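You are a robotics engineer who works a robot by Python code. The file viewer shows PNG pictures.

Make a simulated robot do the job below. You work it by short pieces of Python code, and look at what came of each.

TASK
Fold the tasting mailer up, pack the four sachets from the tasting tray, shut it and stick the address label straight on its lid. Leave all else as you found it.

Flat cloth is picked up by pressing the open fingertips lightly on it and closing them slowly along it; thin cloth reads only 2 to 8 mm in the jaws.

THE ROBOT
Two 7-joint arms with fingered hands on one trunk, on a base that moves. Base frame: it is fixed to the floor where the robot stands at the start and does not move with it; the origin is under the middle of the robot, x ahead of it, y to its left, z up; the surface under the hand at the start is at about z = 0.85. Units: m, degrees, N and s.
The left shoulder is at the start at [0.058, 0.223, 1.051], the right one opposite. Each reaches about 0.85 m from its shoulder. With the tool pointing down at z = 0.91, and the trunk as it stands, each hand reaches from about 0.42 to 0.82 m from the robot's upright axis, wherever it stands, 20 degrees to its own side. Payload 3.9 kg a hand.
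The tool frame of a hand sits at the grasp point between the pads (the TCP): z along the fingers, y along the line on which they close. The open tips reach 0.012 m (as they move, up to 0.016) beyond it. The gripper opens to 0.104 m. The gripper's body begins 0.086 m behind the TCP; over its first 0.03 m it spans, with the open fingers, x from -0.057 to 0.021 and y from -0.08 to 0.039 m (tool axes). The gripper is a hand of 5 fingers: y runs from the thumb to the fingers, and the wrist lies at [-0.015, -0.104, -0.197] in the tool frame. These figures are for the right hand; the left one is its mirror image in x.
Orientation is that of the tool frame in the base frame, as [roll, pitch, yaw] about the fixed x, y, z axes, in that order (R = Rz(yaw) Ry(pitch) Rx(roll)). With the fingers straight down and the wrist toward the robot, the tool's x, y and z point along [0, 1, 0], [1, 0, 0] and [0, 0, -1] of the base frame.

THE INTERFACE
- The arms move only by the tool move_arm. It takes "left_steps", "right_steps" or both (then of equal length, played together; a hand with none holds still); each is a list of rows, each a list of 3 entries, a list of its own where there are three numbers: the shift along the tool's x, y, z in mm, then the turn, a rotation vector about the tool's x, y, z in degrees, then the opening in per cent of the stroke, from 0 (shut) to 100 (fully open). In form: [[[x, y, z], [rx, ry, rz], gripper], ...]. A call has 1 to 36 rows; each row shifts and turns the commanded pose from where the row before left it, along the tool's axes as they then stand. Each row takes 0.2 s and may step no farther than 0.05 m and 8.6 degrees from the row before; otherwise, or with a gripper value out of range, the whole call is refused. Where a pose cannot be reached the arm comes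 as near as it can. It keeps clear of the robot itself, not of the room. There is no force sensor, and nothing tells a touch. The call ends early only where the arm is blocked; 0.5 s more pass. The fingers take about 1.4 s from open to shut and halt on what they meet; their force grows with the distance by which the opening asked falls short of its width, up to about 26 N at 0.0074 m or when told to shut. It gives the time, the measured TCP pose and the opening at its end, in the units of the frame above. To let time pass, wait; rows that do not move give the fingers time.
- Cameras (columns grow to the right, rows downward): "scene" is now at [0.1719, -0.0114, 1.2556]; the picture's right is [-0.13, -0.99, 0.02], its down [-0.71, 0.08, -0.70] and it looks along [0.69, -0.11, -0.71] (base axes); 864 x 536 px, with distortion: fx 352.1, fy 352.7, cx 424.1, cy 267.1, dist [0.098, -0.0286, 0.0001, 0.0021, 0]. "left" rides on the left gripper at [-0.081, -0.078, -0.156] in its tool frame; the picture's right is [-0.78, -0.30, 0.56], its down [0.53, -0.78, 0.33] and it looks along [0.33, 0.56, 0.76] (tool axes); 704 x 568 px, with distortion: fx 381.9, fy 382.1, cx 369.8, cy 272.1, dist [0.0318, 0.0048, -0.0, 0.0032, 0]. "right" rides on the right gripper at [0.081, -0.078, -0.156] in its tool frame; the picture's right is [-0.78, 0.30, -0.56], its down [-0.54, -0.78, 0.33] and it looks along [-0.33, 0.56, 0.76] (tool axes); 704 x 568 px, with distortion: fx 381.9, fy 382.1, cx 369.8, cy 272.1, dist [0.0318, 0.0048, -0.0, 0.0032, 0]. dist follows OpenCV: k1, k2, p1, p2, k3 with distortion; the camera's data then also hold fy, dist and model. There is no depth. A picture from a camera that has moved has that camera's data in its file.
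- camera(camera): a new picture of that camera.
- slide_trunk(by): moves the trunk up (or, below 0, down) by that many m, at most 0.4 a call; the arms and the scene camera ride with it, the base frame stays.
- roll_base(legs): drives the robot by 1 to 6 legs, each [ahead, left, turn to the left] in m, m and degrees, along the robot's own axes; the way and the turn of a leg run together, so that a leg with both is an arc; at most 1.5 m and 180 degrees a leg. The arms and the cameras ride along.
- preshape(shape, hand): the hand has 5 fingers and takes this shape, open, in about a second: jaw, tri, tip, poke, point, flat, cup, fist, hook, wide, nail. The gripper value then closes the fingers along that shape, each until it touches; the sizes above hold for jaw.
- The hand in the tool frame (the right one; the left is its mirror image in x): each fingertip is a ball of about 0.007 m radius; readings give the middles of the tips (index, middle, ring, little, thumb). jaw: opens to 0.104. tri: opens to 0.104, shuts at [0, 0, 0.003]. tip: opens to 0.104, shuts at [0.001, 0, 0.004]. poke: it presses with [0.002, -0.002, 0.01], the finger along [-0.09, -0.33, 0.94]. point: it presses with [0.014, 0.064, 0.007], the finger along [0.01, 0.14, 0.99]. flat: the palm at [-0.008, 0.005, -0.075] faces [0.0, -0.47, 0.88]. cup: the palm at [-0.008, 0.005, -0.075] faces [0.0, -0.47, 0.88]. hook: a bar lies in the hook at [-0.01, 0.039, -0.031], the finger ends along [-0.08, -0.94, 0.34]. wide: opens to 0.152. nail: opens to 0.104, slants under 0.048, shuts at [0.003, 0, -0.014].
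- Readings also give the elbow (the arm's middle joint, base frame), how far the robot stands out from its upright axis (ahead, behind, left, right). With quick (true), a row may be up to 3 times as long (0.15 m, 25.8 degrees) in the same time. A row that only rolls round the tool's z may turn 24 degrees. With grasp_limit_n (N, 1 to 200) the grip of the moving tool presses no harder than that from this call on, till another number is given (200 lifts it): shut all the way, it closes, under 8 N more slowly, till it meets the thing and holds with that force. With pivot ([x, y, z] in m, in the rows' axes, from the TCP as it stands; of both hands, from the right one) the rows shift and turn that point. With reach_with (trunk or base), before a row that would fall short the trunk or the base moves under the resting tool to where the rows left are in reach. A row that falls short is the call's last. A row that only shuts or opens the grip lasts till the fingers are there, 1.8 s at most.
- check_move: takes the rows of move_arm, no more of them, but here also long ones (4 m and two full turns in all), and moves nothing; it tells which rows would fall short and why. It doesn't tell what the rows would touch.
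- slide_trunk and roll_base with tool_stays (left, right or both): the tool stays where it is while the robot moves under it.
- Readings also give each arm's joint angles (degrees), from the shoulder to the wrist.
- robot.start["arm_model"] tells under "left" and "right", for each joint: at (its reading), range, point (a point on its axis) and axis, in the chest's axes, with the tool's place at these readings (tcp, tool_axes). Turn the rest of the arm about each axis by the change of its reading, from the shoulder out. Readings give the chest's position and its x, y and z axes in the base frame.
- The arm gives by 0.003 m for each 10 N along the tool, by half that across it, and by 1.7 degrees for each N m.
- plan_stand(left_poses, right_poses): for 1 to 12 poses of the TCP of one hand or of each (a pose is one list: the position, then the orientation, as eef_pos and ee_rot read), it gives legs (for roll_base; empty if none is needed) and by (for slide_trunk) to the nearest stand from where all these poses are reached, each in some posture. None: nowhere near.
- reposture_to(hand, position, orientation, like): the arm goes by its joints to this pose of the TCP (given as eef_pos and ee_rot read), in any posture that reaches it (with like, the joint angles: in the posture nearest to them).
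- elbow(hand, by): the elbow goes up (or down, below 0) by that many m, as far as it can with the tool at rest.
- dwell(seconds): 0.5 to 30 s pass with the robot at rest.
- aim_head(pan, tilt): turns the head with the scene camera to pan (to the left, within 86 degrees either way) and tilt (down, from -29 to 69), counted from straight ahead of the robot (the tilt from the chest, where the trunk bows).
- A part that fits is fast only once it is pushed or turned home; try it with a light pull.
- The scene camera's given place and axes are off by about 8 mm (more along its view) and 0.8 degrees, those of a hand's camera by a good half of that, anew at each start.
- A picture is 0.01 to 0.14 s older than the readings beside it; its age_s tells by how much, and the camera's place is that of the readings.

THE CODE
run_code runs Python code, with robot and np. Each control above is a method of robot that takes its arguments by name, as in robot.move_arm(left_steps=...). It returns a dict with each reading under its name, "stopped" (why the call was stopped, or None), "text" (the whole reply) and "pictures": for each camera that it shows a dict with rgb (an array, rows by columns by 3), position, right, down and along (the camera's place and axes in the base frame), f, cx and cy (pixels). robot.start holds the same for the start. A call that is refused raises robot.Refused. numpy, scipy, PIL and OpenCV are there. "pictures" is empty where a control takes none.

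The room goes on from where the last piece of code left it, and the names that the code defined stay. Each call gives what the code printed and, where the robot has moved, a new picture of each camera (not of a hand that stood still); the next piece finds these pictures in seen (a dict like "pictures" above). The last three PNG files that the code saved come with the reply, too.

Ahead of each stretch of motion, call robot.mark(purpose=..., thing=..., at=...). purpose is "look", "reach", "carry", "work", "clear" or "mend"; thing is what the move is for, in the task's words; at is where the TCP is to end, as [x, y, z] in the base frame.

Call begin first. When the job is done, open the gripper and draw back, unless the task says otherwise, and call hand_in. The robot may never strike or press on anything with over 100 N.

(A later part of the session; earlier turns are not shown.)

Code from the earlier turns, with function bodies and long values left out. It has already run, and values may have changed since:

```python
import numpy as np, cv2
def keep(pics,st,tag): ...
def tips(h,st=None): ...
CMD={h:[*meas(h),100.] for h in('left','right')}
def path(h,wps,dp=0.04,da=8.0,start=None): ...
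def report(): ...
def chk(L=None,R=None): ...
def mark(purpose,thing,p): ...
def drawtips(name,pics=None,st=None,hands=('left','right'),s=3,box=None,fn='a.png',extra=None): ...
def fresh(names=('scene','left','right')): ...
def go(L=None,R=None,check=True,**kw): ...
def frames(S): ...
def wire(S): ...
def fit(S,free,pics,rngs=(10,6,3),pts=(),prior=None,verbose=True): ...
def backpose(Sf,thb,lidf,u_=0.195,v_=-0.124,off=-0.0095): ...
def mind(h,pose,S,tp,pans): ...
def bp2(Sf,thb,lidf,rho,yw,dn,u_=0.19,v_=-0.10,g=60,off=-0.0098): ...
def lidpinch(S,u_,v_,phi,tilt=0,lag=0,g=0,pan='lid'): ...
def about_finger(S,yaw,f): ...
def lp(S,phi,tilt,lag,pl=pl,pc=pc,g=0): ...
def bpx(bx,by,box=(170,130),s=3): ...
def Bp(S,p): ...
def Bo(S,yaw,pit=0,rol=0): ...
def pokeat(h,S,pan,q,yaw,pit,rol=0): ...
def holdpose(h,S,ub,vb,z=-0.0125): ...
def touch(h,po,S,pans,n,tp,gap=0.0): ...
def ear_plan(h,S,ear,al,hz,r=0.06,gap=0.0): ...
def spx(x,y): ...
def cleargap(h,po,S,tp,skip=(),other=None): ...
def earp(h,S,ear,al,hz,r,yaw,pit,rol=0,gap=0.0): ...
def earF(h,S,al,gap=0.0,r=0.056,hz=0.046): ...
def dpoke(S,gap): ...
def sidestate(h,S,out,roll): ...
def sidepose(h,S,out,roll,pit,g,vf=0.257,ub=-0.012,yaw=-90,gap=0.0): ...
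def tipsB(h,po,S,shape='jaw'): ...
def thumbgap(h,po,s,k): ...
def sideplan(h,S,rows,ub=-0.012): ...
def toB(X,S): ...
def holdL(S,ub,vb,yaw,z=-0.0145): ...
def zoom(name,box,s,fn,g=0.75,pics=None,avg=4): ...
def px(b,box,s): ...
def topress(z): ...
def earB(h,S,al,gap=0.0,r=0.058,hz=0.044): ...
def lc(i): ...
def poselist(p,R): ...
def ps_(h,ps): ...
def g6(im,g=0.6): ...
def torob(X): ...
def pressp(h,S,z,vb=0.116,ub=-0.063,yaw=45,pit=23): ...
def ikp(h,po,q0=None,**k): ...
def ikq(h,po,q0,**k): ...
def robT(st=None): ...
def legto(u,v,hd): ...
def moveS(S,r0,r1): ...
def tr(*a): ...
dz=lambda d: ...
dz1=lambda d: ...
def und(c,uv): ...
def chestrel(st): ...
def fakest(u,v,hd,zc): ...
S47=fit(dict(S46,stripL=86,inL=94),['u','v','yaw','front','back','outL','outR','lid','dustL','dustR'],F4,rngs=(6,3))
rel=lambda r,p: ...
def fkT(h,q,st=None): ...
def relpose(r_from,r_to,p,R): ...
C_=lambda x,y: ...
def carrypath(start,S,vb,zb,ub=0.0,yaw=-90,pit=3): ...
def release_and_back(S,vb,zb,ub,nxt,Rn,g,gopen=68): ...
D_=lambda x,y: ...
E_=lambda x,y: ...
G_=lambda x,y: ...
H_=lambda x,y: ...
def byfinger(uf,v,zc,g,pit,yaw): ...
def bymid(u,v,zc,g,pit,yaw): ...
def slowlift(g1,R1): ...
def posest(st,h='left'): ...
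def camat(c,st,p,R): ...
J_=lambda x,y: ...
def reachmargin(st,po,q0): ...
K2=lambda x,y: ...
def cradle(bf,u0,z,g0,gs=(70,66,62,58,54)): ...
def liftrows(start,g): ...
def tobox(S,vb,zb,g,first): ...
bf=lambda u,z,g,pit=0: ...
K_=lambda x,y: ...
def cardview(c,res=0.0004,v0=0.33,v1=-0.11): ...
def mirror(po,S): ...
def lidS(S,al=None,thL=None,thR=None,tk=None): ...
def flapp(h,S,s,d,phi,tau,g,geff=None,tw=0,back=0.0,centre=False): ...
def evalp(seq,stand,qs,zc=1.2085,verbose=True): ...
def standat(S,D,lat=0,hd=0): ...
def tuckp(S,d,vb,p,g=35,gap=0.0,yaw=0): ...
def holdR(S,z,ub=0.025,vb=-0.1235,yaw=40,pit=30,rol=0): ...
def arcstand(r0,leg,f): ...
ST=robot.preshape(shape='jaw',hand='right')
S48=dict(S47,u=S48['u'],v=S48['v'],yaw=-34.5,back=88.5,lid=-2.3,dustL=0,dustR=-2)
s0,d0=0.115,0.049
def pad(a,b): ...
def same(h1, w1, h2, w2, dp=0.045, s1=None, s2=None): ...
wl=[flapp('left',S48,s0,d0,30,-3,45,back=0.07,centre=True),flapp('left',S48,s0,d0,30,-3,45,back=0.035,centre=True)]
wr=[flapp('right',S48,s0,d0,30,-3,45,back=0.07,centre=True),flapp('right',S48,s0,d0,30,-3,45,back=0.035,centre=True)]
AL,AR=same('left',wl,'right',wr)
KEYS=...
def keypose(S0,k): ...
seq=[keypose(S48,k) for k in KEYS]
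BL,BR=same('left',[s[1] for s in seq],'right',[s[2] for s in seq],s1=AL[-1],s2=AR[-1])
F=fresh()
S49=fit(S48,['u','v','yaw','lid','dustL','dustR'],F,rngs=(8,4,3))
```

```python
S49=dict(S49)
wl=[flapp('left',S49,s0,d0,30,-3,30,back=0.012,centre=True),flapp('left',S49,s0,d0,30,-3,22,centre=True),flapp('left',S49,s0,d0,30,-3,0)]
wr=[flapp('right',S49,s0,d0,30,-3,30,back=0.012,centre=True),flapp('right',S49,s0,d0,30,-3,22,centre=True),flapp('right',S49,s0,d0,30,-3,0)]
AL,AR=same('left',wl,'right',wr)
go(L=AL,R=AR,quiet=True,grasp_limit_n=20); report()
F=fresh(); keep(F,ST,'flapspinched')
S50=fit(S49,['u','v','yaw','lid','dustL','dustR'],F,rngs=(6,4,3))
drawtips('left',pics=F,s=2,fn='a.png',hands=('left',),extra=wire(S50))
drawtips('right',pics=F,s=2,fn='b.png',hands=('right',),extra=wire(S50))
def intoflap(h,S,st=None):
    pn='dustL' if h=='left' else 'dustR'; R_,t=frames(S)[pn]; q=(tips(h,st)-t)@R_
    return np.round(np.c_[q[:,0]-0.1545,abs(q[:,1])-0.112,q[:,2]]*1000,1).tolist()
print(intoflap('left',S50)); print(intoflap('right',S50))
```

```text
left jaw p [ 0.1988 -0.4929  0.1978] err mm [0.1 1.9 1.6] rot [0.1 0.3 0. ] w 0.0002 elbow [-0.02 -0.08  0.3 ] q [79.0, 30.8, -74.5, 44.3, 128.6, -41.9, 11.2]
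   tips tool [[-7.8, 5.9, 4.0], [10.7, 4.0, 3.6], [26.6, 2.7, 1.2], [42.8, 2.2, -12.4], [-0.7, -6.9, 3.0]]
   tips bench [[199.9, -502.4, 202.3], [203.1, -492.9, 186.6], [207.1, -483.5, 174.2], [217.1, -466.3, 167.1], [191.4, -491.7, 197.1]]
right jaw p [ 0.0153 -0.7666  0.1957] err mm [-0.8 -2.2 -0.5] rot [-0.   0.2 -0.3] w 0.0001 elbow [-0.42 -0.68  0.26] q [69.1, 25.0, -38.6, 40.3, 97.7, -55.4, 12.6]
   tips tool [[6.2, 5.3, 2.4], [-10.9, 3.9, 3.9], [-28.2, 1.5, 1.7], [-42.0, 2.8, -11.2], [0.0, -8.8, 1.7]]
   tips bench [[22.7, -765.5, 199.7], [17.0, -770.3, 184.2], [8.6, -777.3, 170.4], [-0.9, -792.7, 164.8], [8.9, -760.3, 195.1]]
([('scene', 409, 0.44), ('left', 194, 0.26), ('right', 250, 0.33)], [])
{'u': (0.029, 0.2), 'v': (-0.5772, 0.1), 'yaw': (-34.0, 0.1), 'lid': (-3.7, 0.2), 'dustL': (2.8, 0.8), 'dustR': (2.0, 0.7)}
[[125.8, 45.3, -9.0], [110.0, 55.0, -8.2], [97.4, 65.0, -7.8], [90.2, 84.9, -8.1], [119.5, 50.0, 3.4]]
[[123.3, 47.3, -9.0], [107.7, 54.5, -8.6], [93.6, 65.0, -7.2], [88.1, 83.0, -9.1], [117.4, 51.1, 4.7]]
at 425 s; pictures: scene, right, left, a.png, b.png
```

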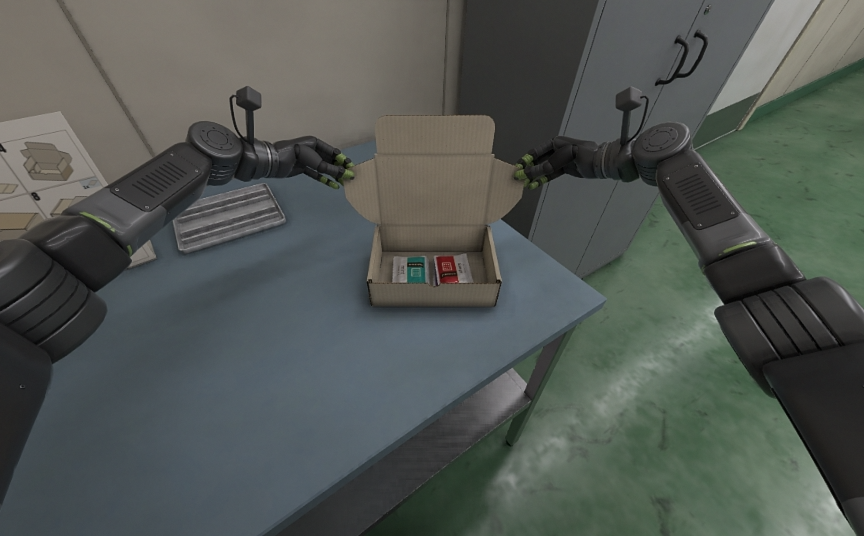

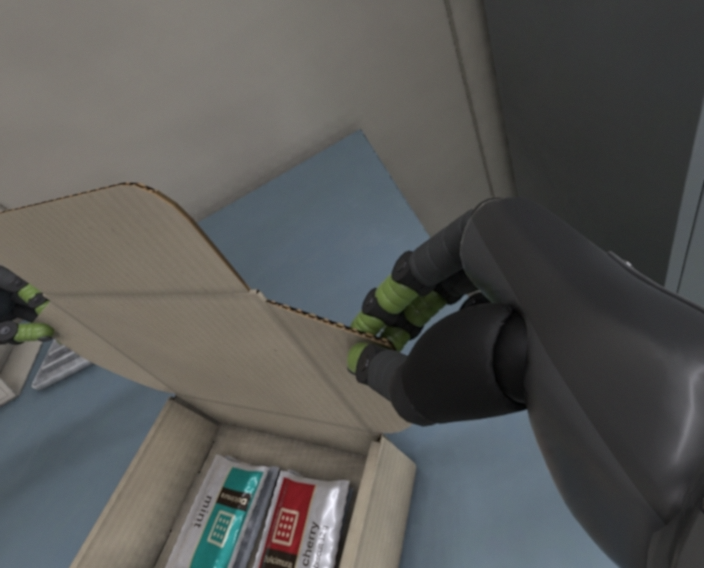

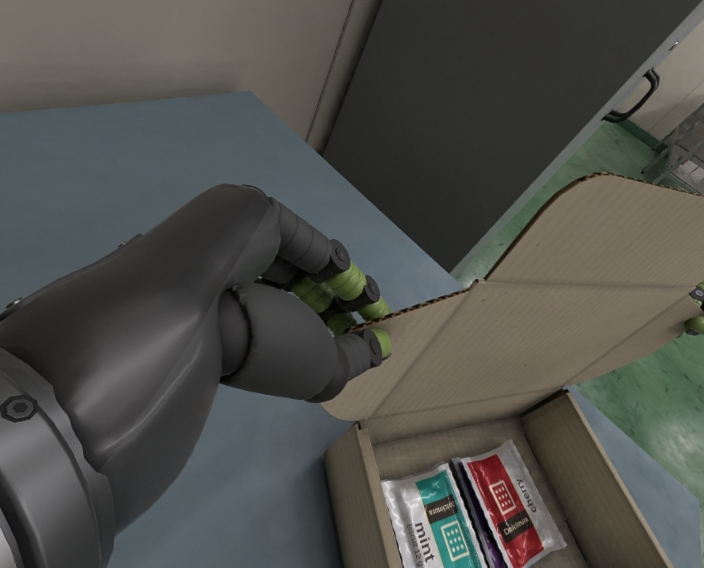

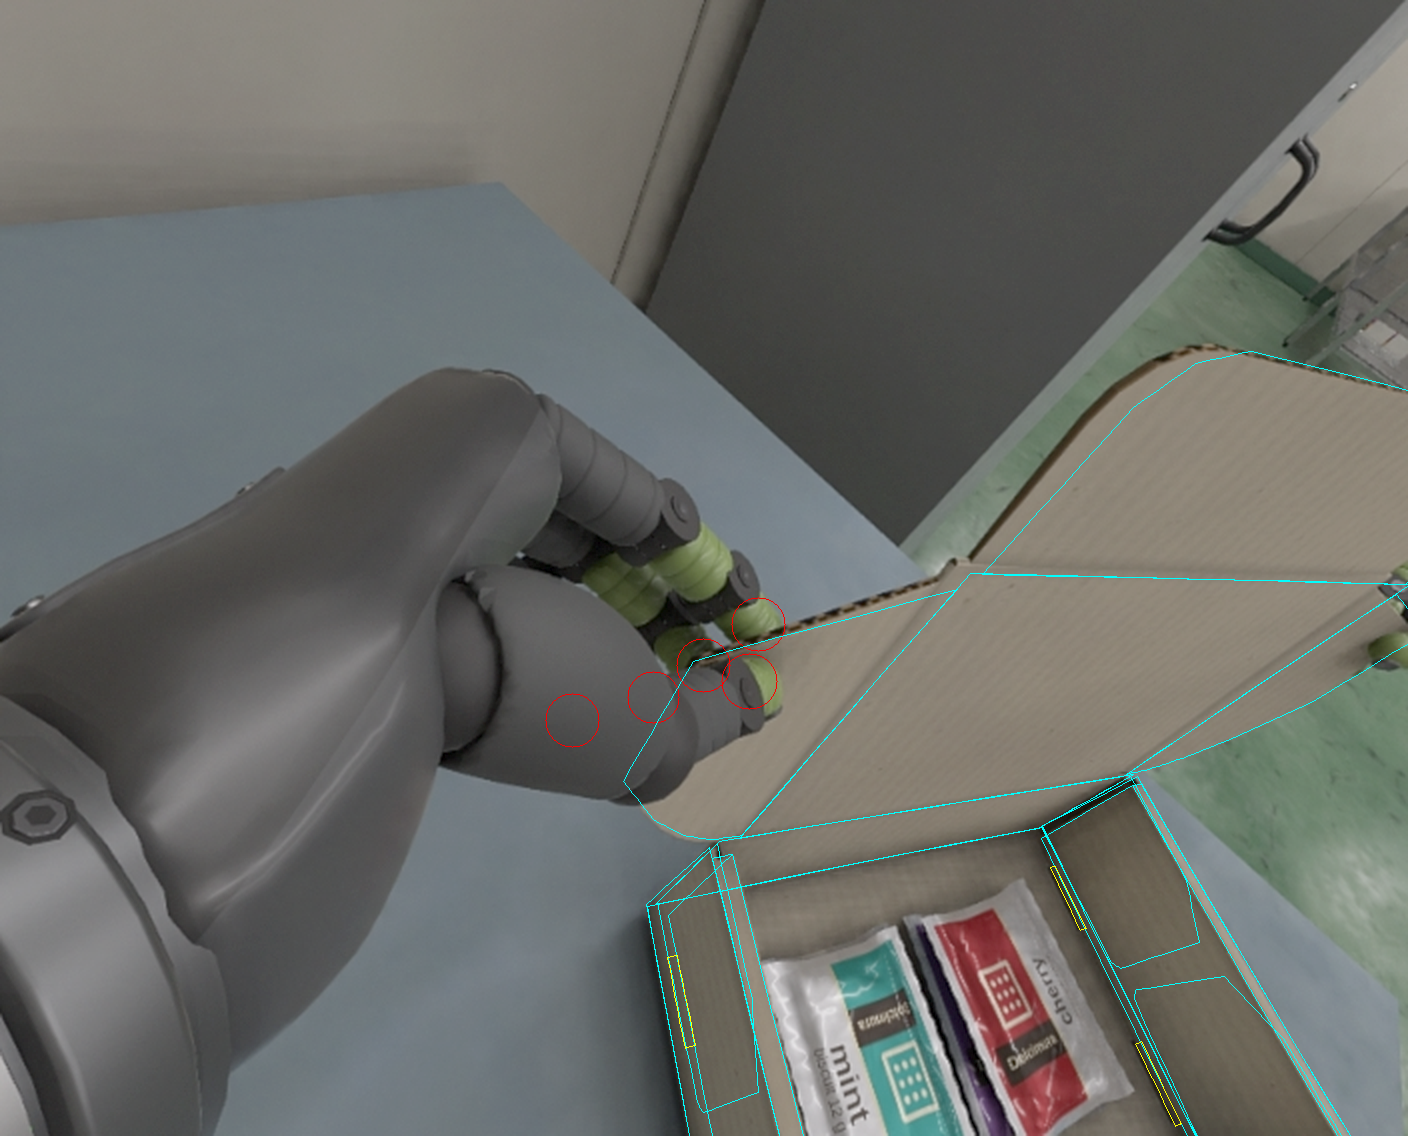

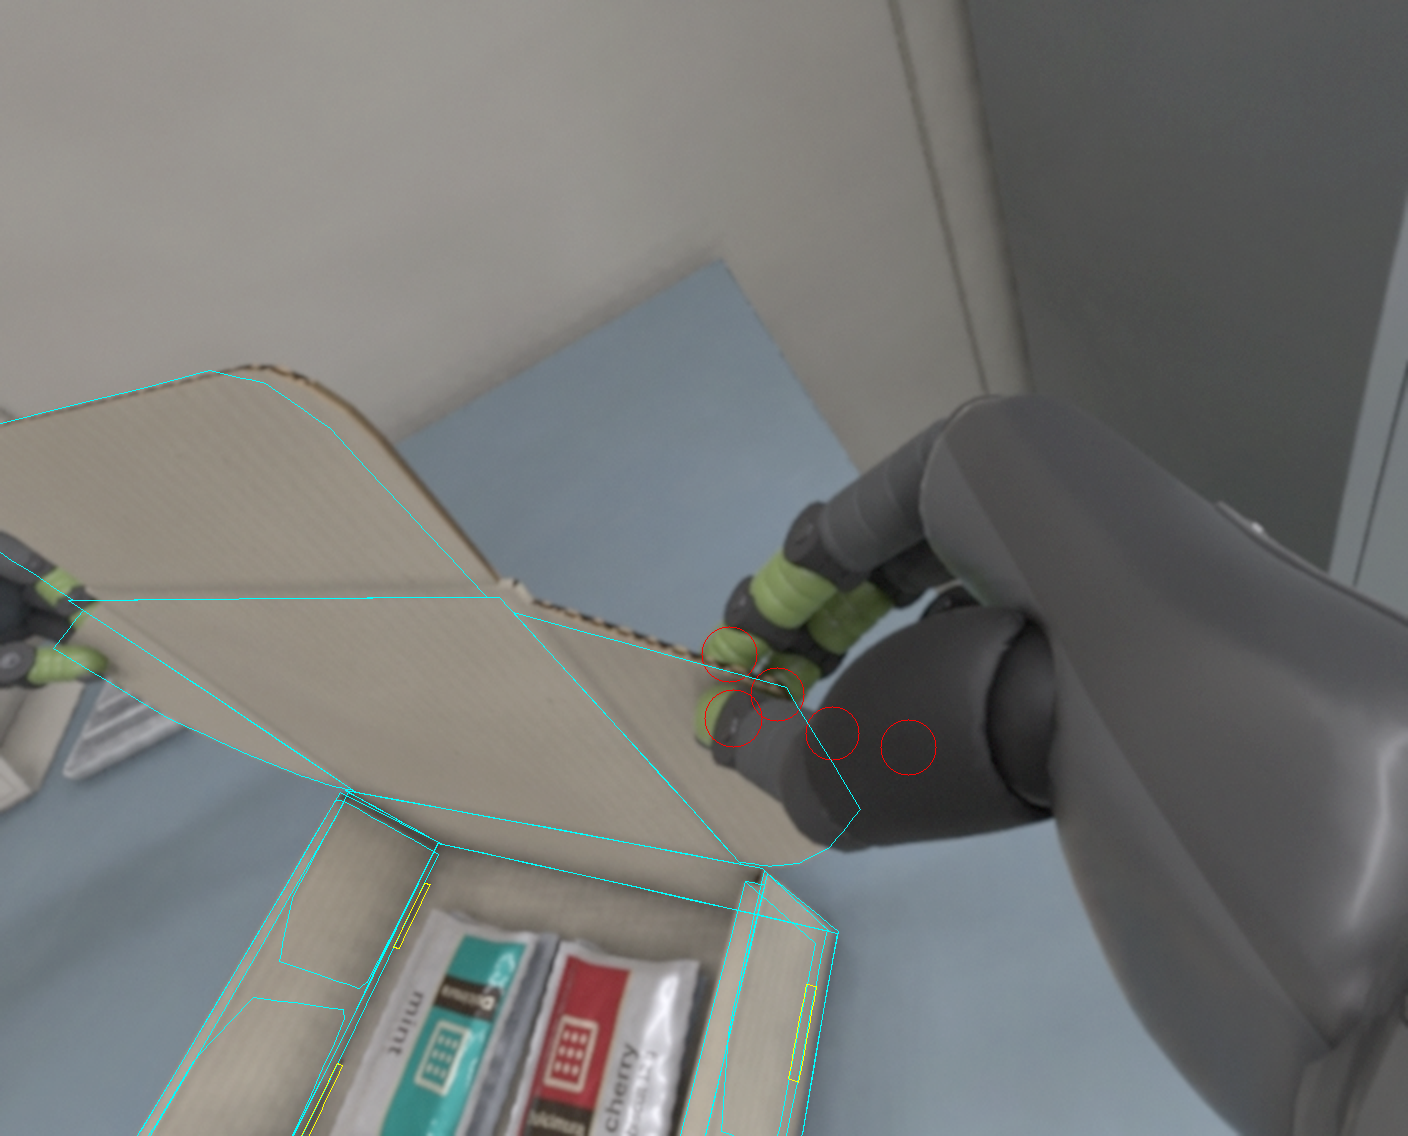

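```python
a0=S49['lid']+S49['back']-90; print(a0)
KEYS=[(a0,8,-5,-5,0,30,30),(a0,16,-5,-5,0,30,30),(a0,31,-4,-4,0,30,30),(a0+.5,46,0,0,0,30,30),(a0+1.2,62,5,7,0,30,30)]
seq=[keypose(S49,k) for k in KEYS]
BL,BR=same('left',[s[1] for s in seq],'right',[s[2] for s in seq])
print(len(BL))
mark('work','mailer dust flaps',keypose(S49,(46,98,8,48,19,72,72))[1][0])
go(L=BL,R=BR,quiet=True); report()
F=fresh(); keep(F,ST,'flaps62')
S51=fit(dict(S50,dustL=62,dustR=62),['u','v','yaw','lid','dustL','dustR'],F,rngs=(12,8,4,3))
drawtips('left',pics=F,s=2,fn='a.png',hands=('left',),extra=wire(S51))
drawtips('right',pics=F,s=2,fn='b.png',hands=('right',),extra=wire(S51))
drawtips('scene',pics=F,s=4,box=(300,80,570,330),fn='c.png',extra=wire(S51))
print(intoflap('left',S51)); print(intoflap('right',S51))
```

```text
-3.4273762392097353
9
left jaw p [ 0.1417 -0.4857  0.2018] err mm [-2.2  1.8  2.9] rot [-0.1 -0.1  0.2] w 0.0002 elbow [-0.08 -0.1   0.15] q [47.9, 19.1, -36.0, 95.5, 1.8, -75.0, 115.3]
   tips tool [[-4.6, 3.8, 2.8], [10.1, 4.2, 3.8], [28.0, 3.9, 0.9], [42.8, 2.2, -12.4], [1.3, -7.4, 2.6]]
   tips bench [[147.2, -488.6, 204.0], [144.1, -482.5, 190.9], [138.4, -472.1, 177.2], [129.3, -455.1, 171.7], [135.3, -489.9, 199.9]]
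right jaw p [-0.0123 -0.7172  0.1997] err mm [-1.2 -1.4  1. ] rot [-0.2  0.  -0.5] w 0.0001 elbow [-0.46 -0.67  0.18] q [52.7, 26.5, -45.4, 95.9, 5.2, -74.4, 124.3]
   tips tool [[6.4, 3.3, 3.1], [-10.5, 4.5, 4.5], [-28.0, 1.9, -0.2], [-42.0, 2.8, -11.2], [1.4, -7.7, 2.6]]
   tips bench [[-6.4, -720.9, 203.3], [-14.1, -721.1, 188.2], [-27.2, -717.3, 175.9], [-43.9, -717.4, 169.8], [-9.1, -709.6, 199.9]]
([('scene', 468, 0.49), ('left', 147, 0.29), ('right', 118, 0.92)], [])
{'u': (0.0183, 0.2), 'v': (-0.5747, 0.2), 'yaw': (-32.7, 0.1), 'lid': (-5.5, 0.4), 'dustL': (58.7, 0.8), 'dustR': (66.1, 1.4)}
[[123.0, 45.4, -7.5], [109.4, 50.8, -8.3], [94.5, 61.2, -8.6], [87.0, 79.7, -8.3], [117.9, 49.0, 3.5]]
[[122.0, 45.2, -6.7], [106.2, 51.1, -8.8], [92.4, 63.1, -7.8], [84.6, 78.9, -10.7], [117.6, 49.1, 3.8]]
at 429 s; pictures: scene, right, left, a.png, b.png, c.png
```

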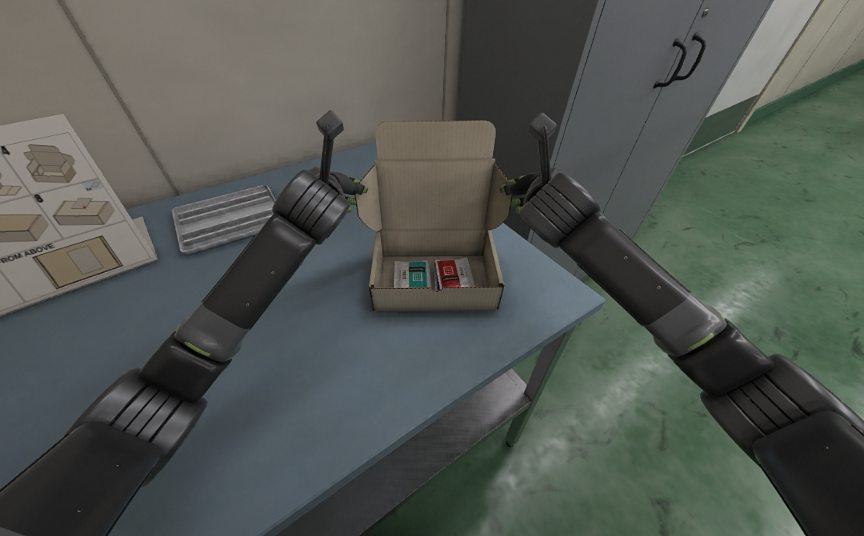

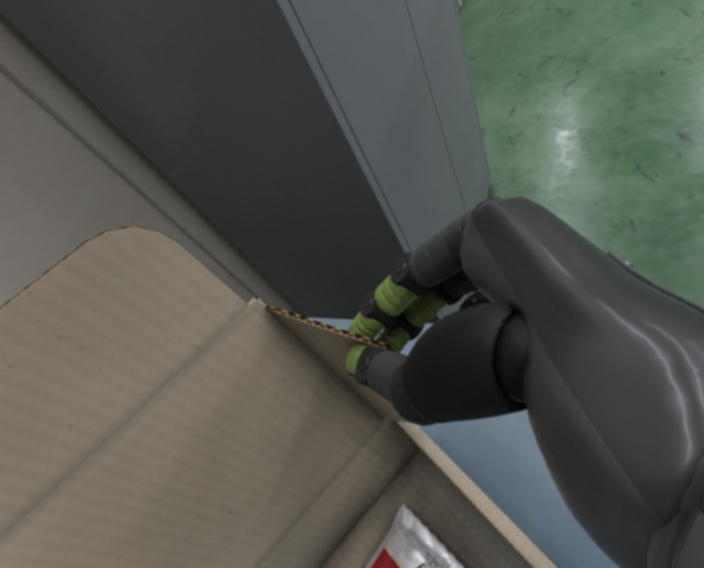

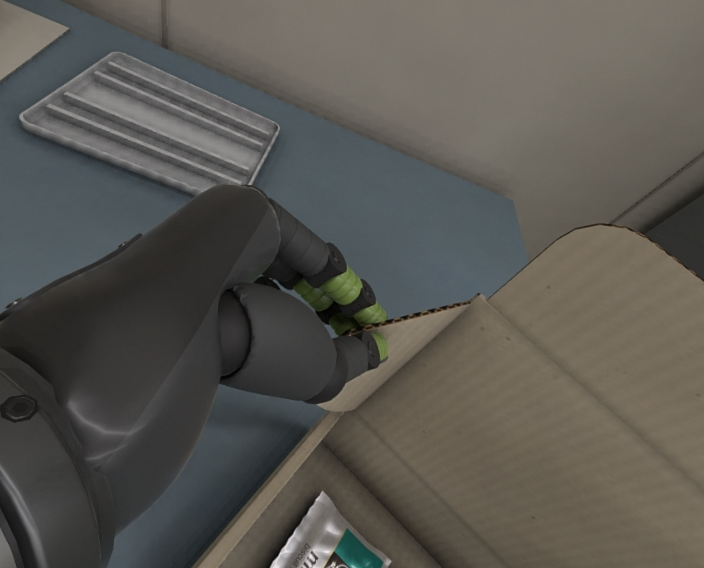

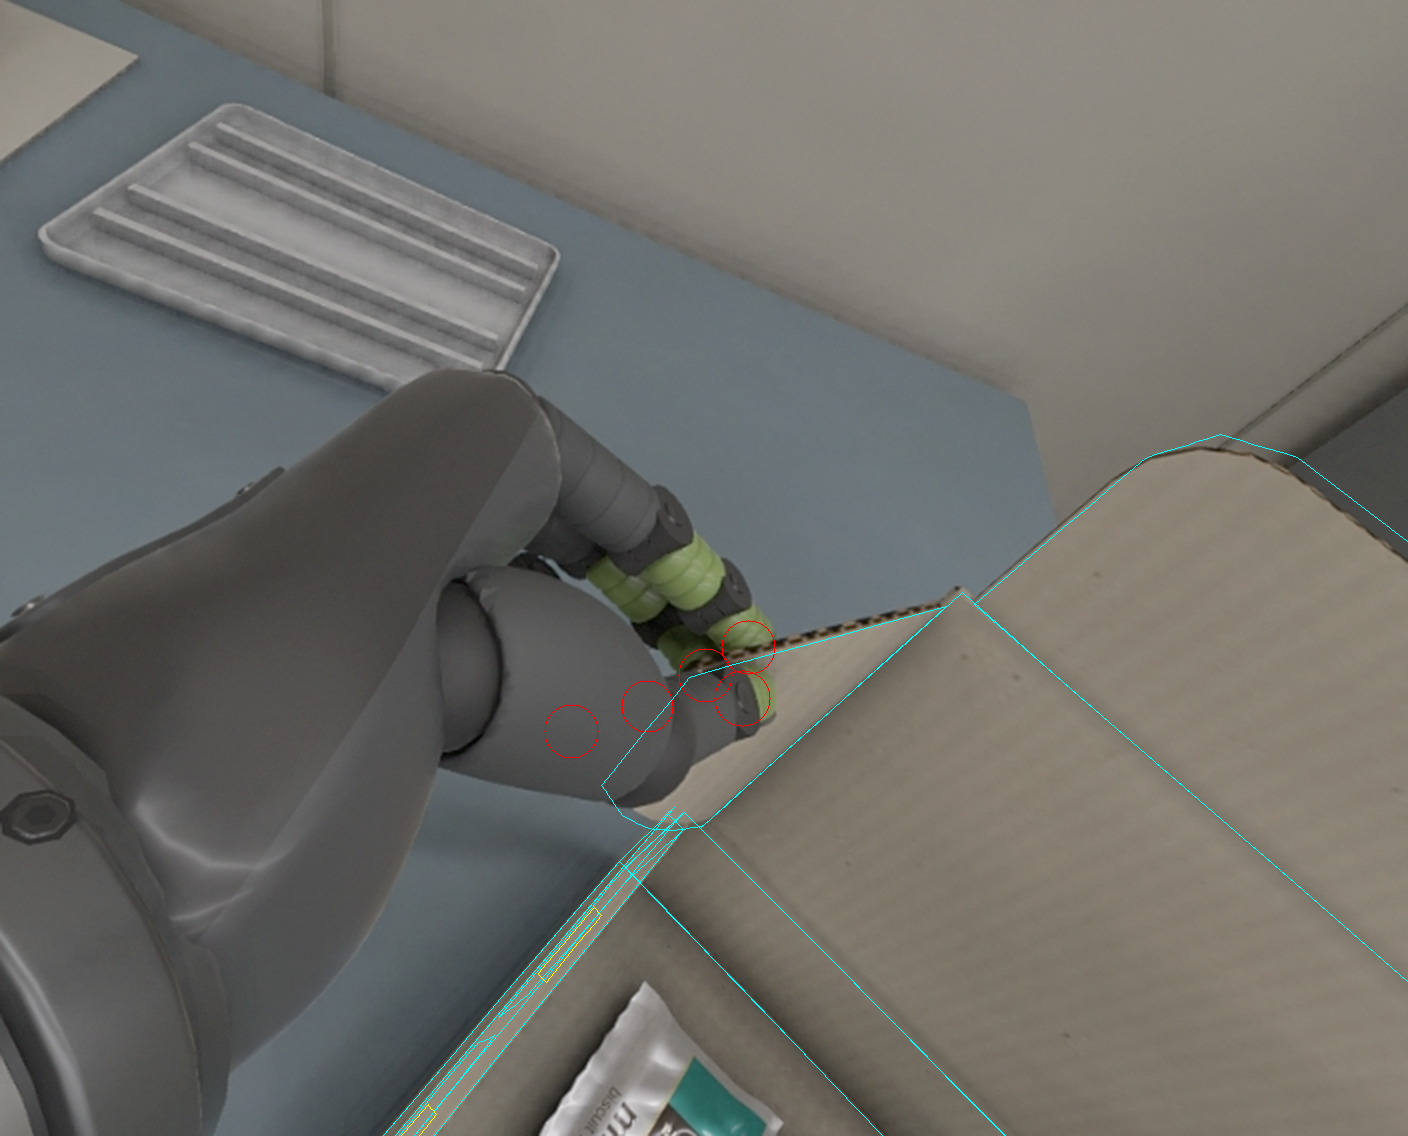

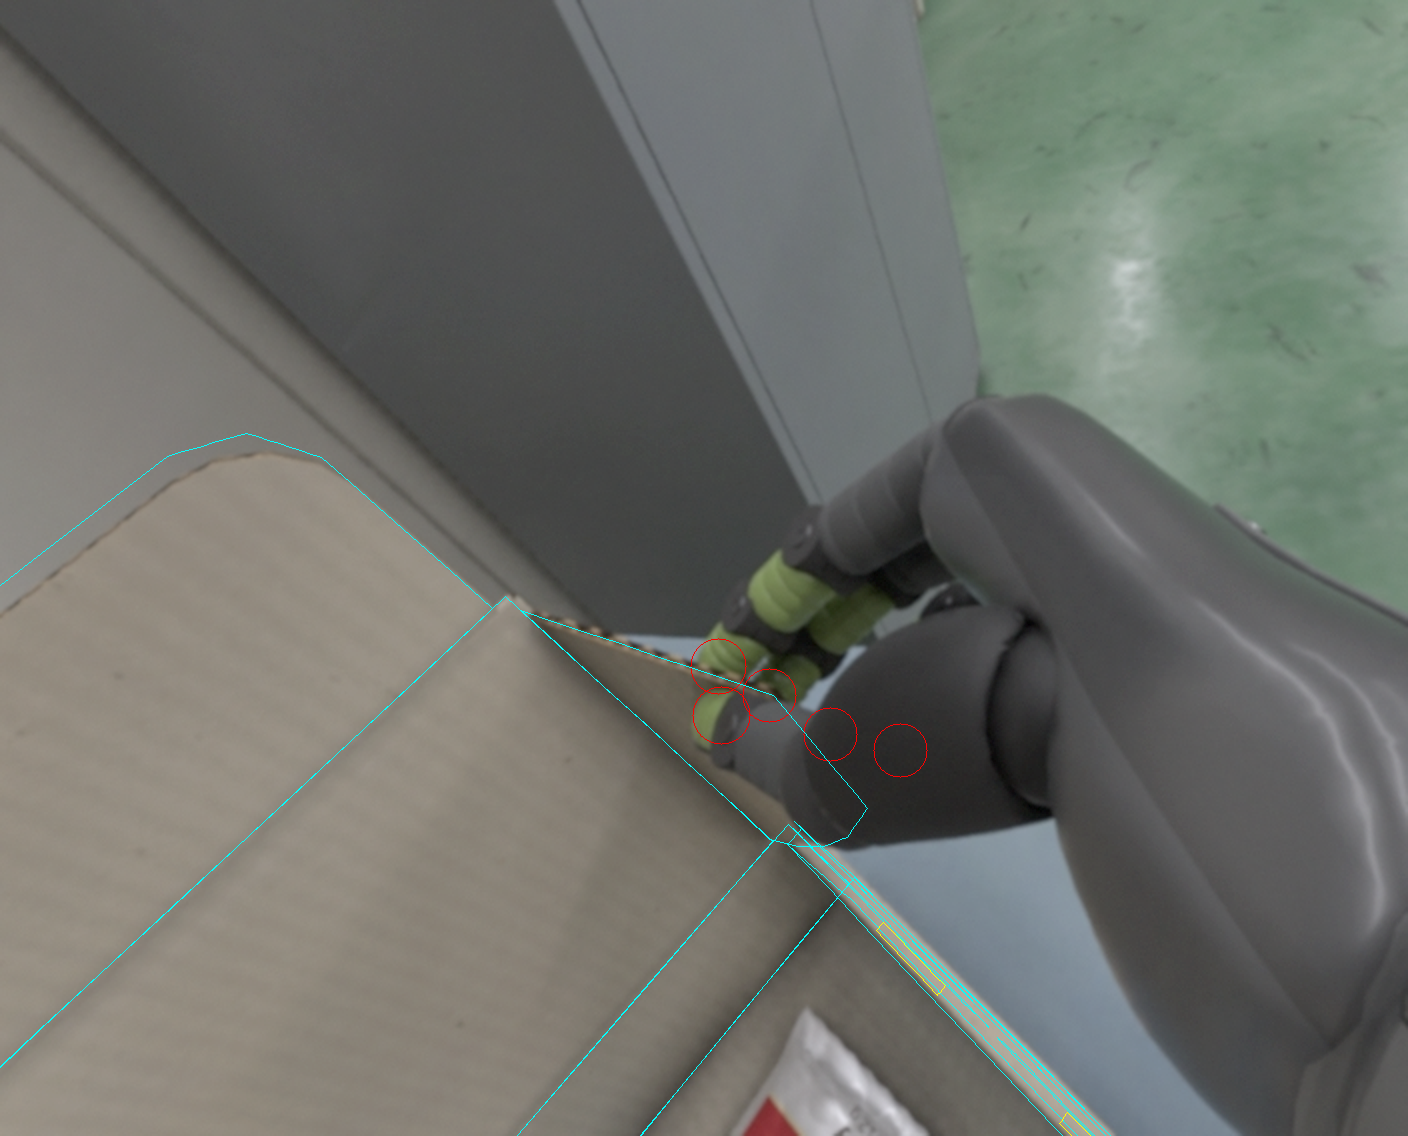

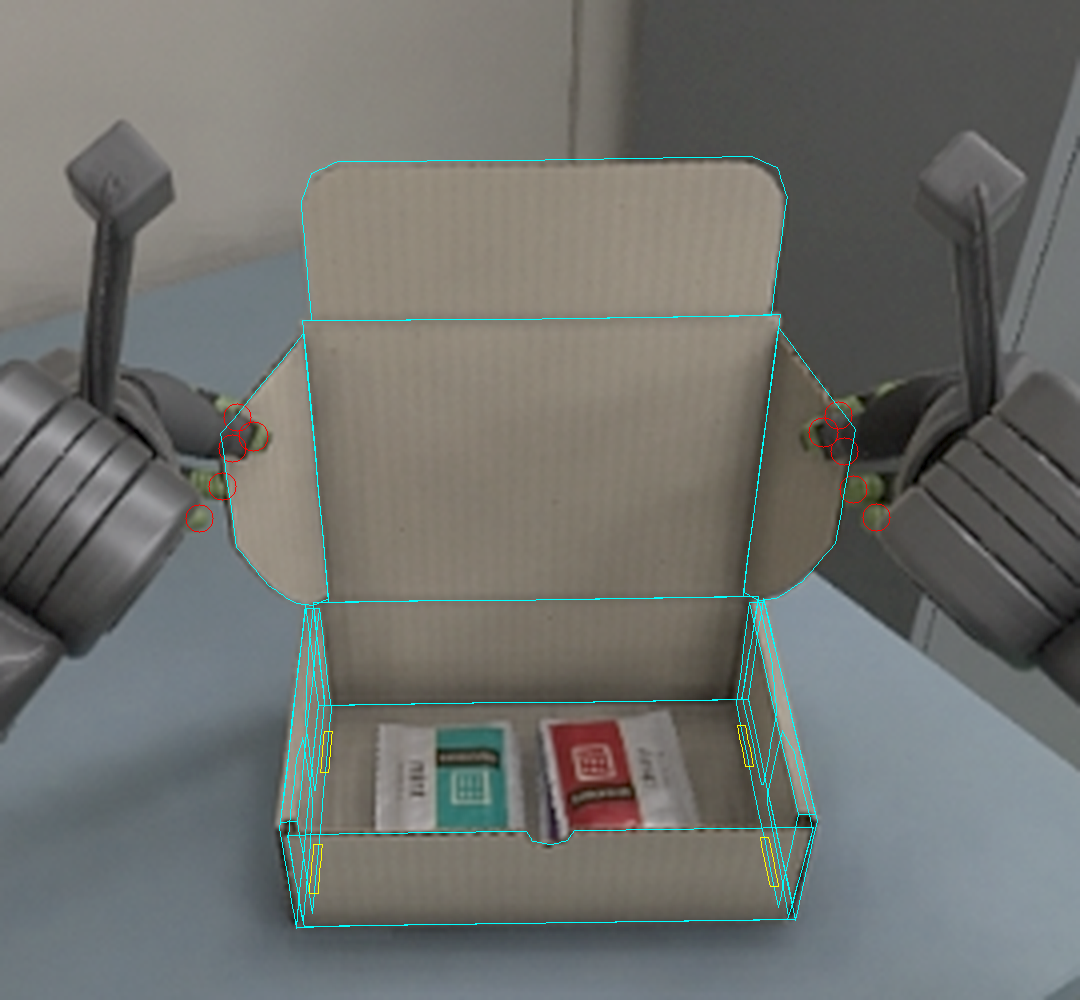

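```python
KEYS=[(-1.5,68,6,11,0,30,30),(-1,74,6,16,0,30,30),(-0.5,80,7,24,9,30,30),(0,86,7,31,14,30,30),(0.5,92,8,39,18,31,31),(1,99,8,46,18,32,32)]
seq=[keypose(S49,k) for k in KEYS]
BL,BR=same('left',[s[1] for s in seq],'right',[s[2] for s in seq])
print(len(BL),[b[2] for b in BL])
go(L=BL,R=BR,quiet=True); report()
F=fresh(); keep(F,ST,'flaps98')
S52=fit(dict(S51,dustL=97,dustR=99,lid=0,u=0.025,v=-0.575),['u','v','yaw','lid','dustL','dustR'],F,rngs=(12,8,4,3))
drawtips('left',pics=F,s=2,fn='a.png',hands=('left',),extra=wire(S52))
drawtips('right',pics=F,s=2,fn='b.png',hands=('right',),extra=wire(S52))
drawtips('scene',pics=F,s=4,box=(300,80,570,330),fn='c.png',extra=wire(S52))
print(intoflap('left',S52)); print(intoflap('right',S52))
```

```text
6 [0.0, 0.0, 9.0, 14.0, 18.0, 18.0]
left jaw p [ 0.1085 -0.5042  0.2012] err mm [-2.5  1.5  2.2] rot [-0.1 -0.1 -0. ] w 0.021 elbow [-0.11 -0.12  0.13] q [43.3, 13.4, -30.6, 98.4, 3.5, -76.1, 127.1]
   tips tool [[-6.6, 18.6, 3.8], [11.7, 19.9, 4.1], [28.2, 19.7, 0.3], [43.1, 18.3, -12.3], [0.3, -19.1, 3.5]]
   tips bench [[128.3, -502.3, 198.6], [120.9, -498.1, 182.3], [112.1, -491.2, 169.6], [101.0, -477.1, 161.8], [92.9, -514.4, 206.8]]
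right jaw p [-0.0054 -0.683   0.1973] err mm [-1.2 -1.2  0.8] rot [-0.   0.2  0. ] w 0.0001 elbow [-0.36 -0.58  0.19] q [57.6, 4.6, -50.9, 80.0, -20.0, -105.2, 145.8]
   tips tool [[6.4, 3.3, 3.1], [-10.5, 4.5, 4.5], [-27.3, 1.9, 0.1], [-42.0, 2.8, -11.2], [0.9, -9.6, 2.6]]
   tips bench [[-2.8, -689.4, 201.0], [-8.8, -685.1, 185.7], [-16.6, -674.9, 173.7], [-30.7, -665.1, 166.7], [2.4, -676.9, 197.5]]
([('scene', 311, 0.31), ('left', 46, 0.37), ('right', 24, 0.66)], [])
{'u': (0.0196, 0.2), 'v': (-0.5786, 0.2), 'yaw': (-33.7, 0.1), 'lid': (0.3, 0.4), 'dustL': (87.2, 0.6), 'dustR': (112.9, 1.8)}
[[120.3, 36.5, -10.0], [103.8, 44.5, -9.0], [90.9, 55.4, -9.3], [82.8, 72.6, -14.1], [128.0, 57.9, 20.8]]
[[122.6, 41.0, -9.3], [107.1, 47.6, -11.8], [94.9, 60.2, -12.7], [87.6, 76.0, -18.9], [119.0, 48.5, 2.0]]
at 430 s; pictures: scene, right, left, a.png, b.png, c.png
```

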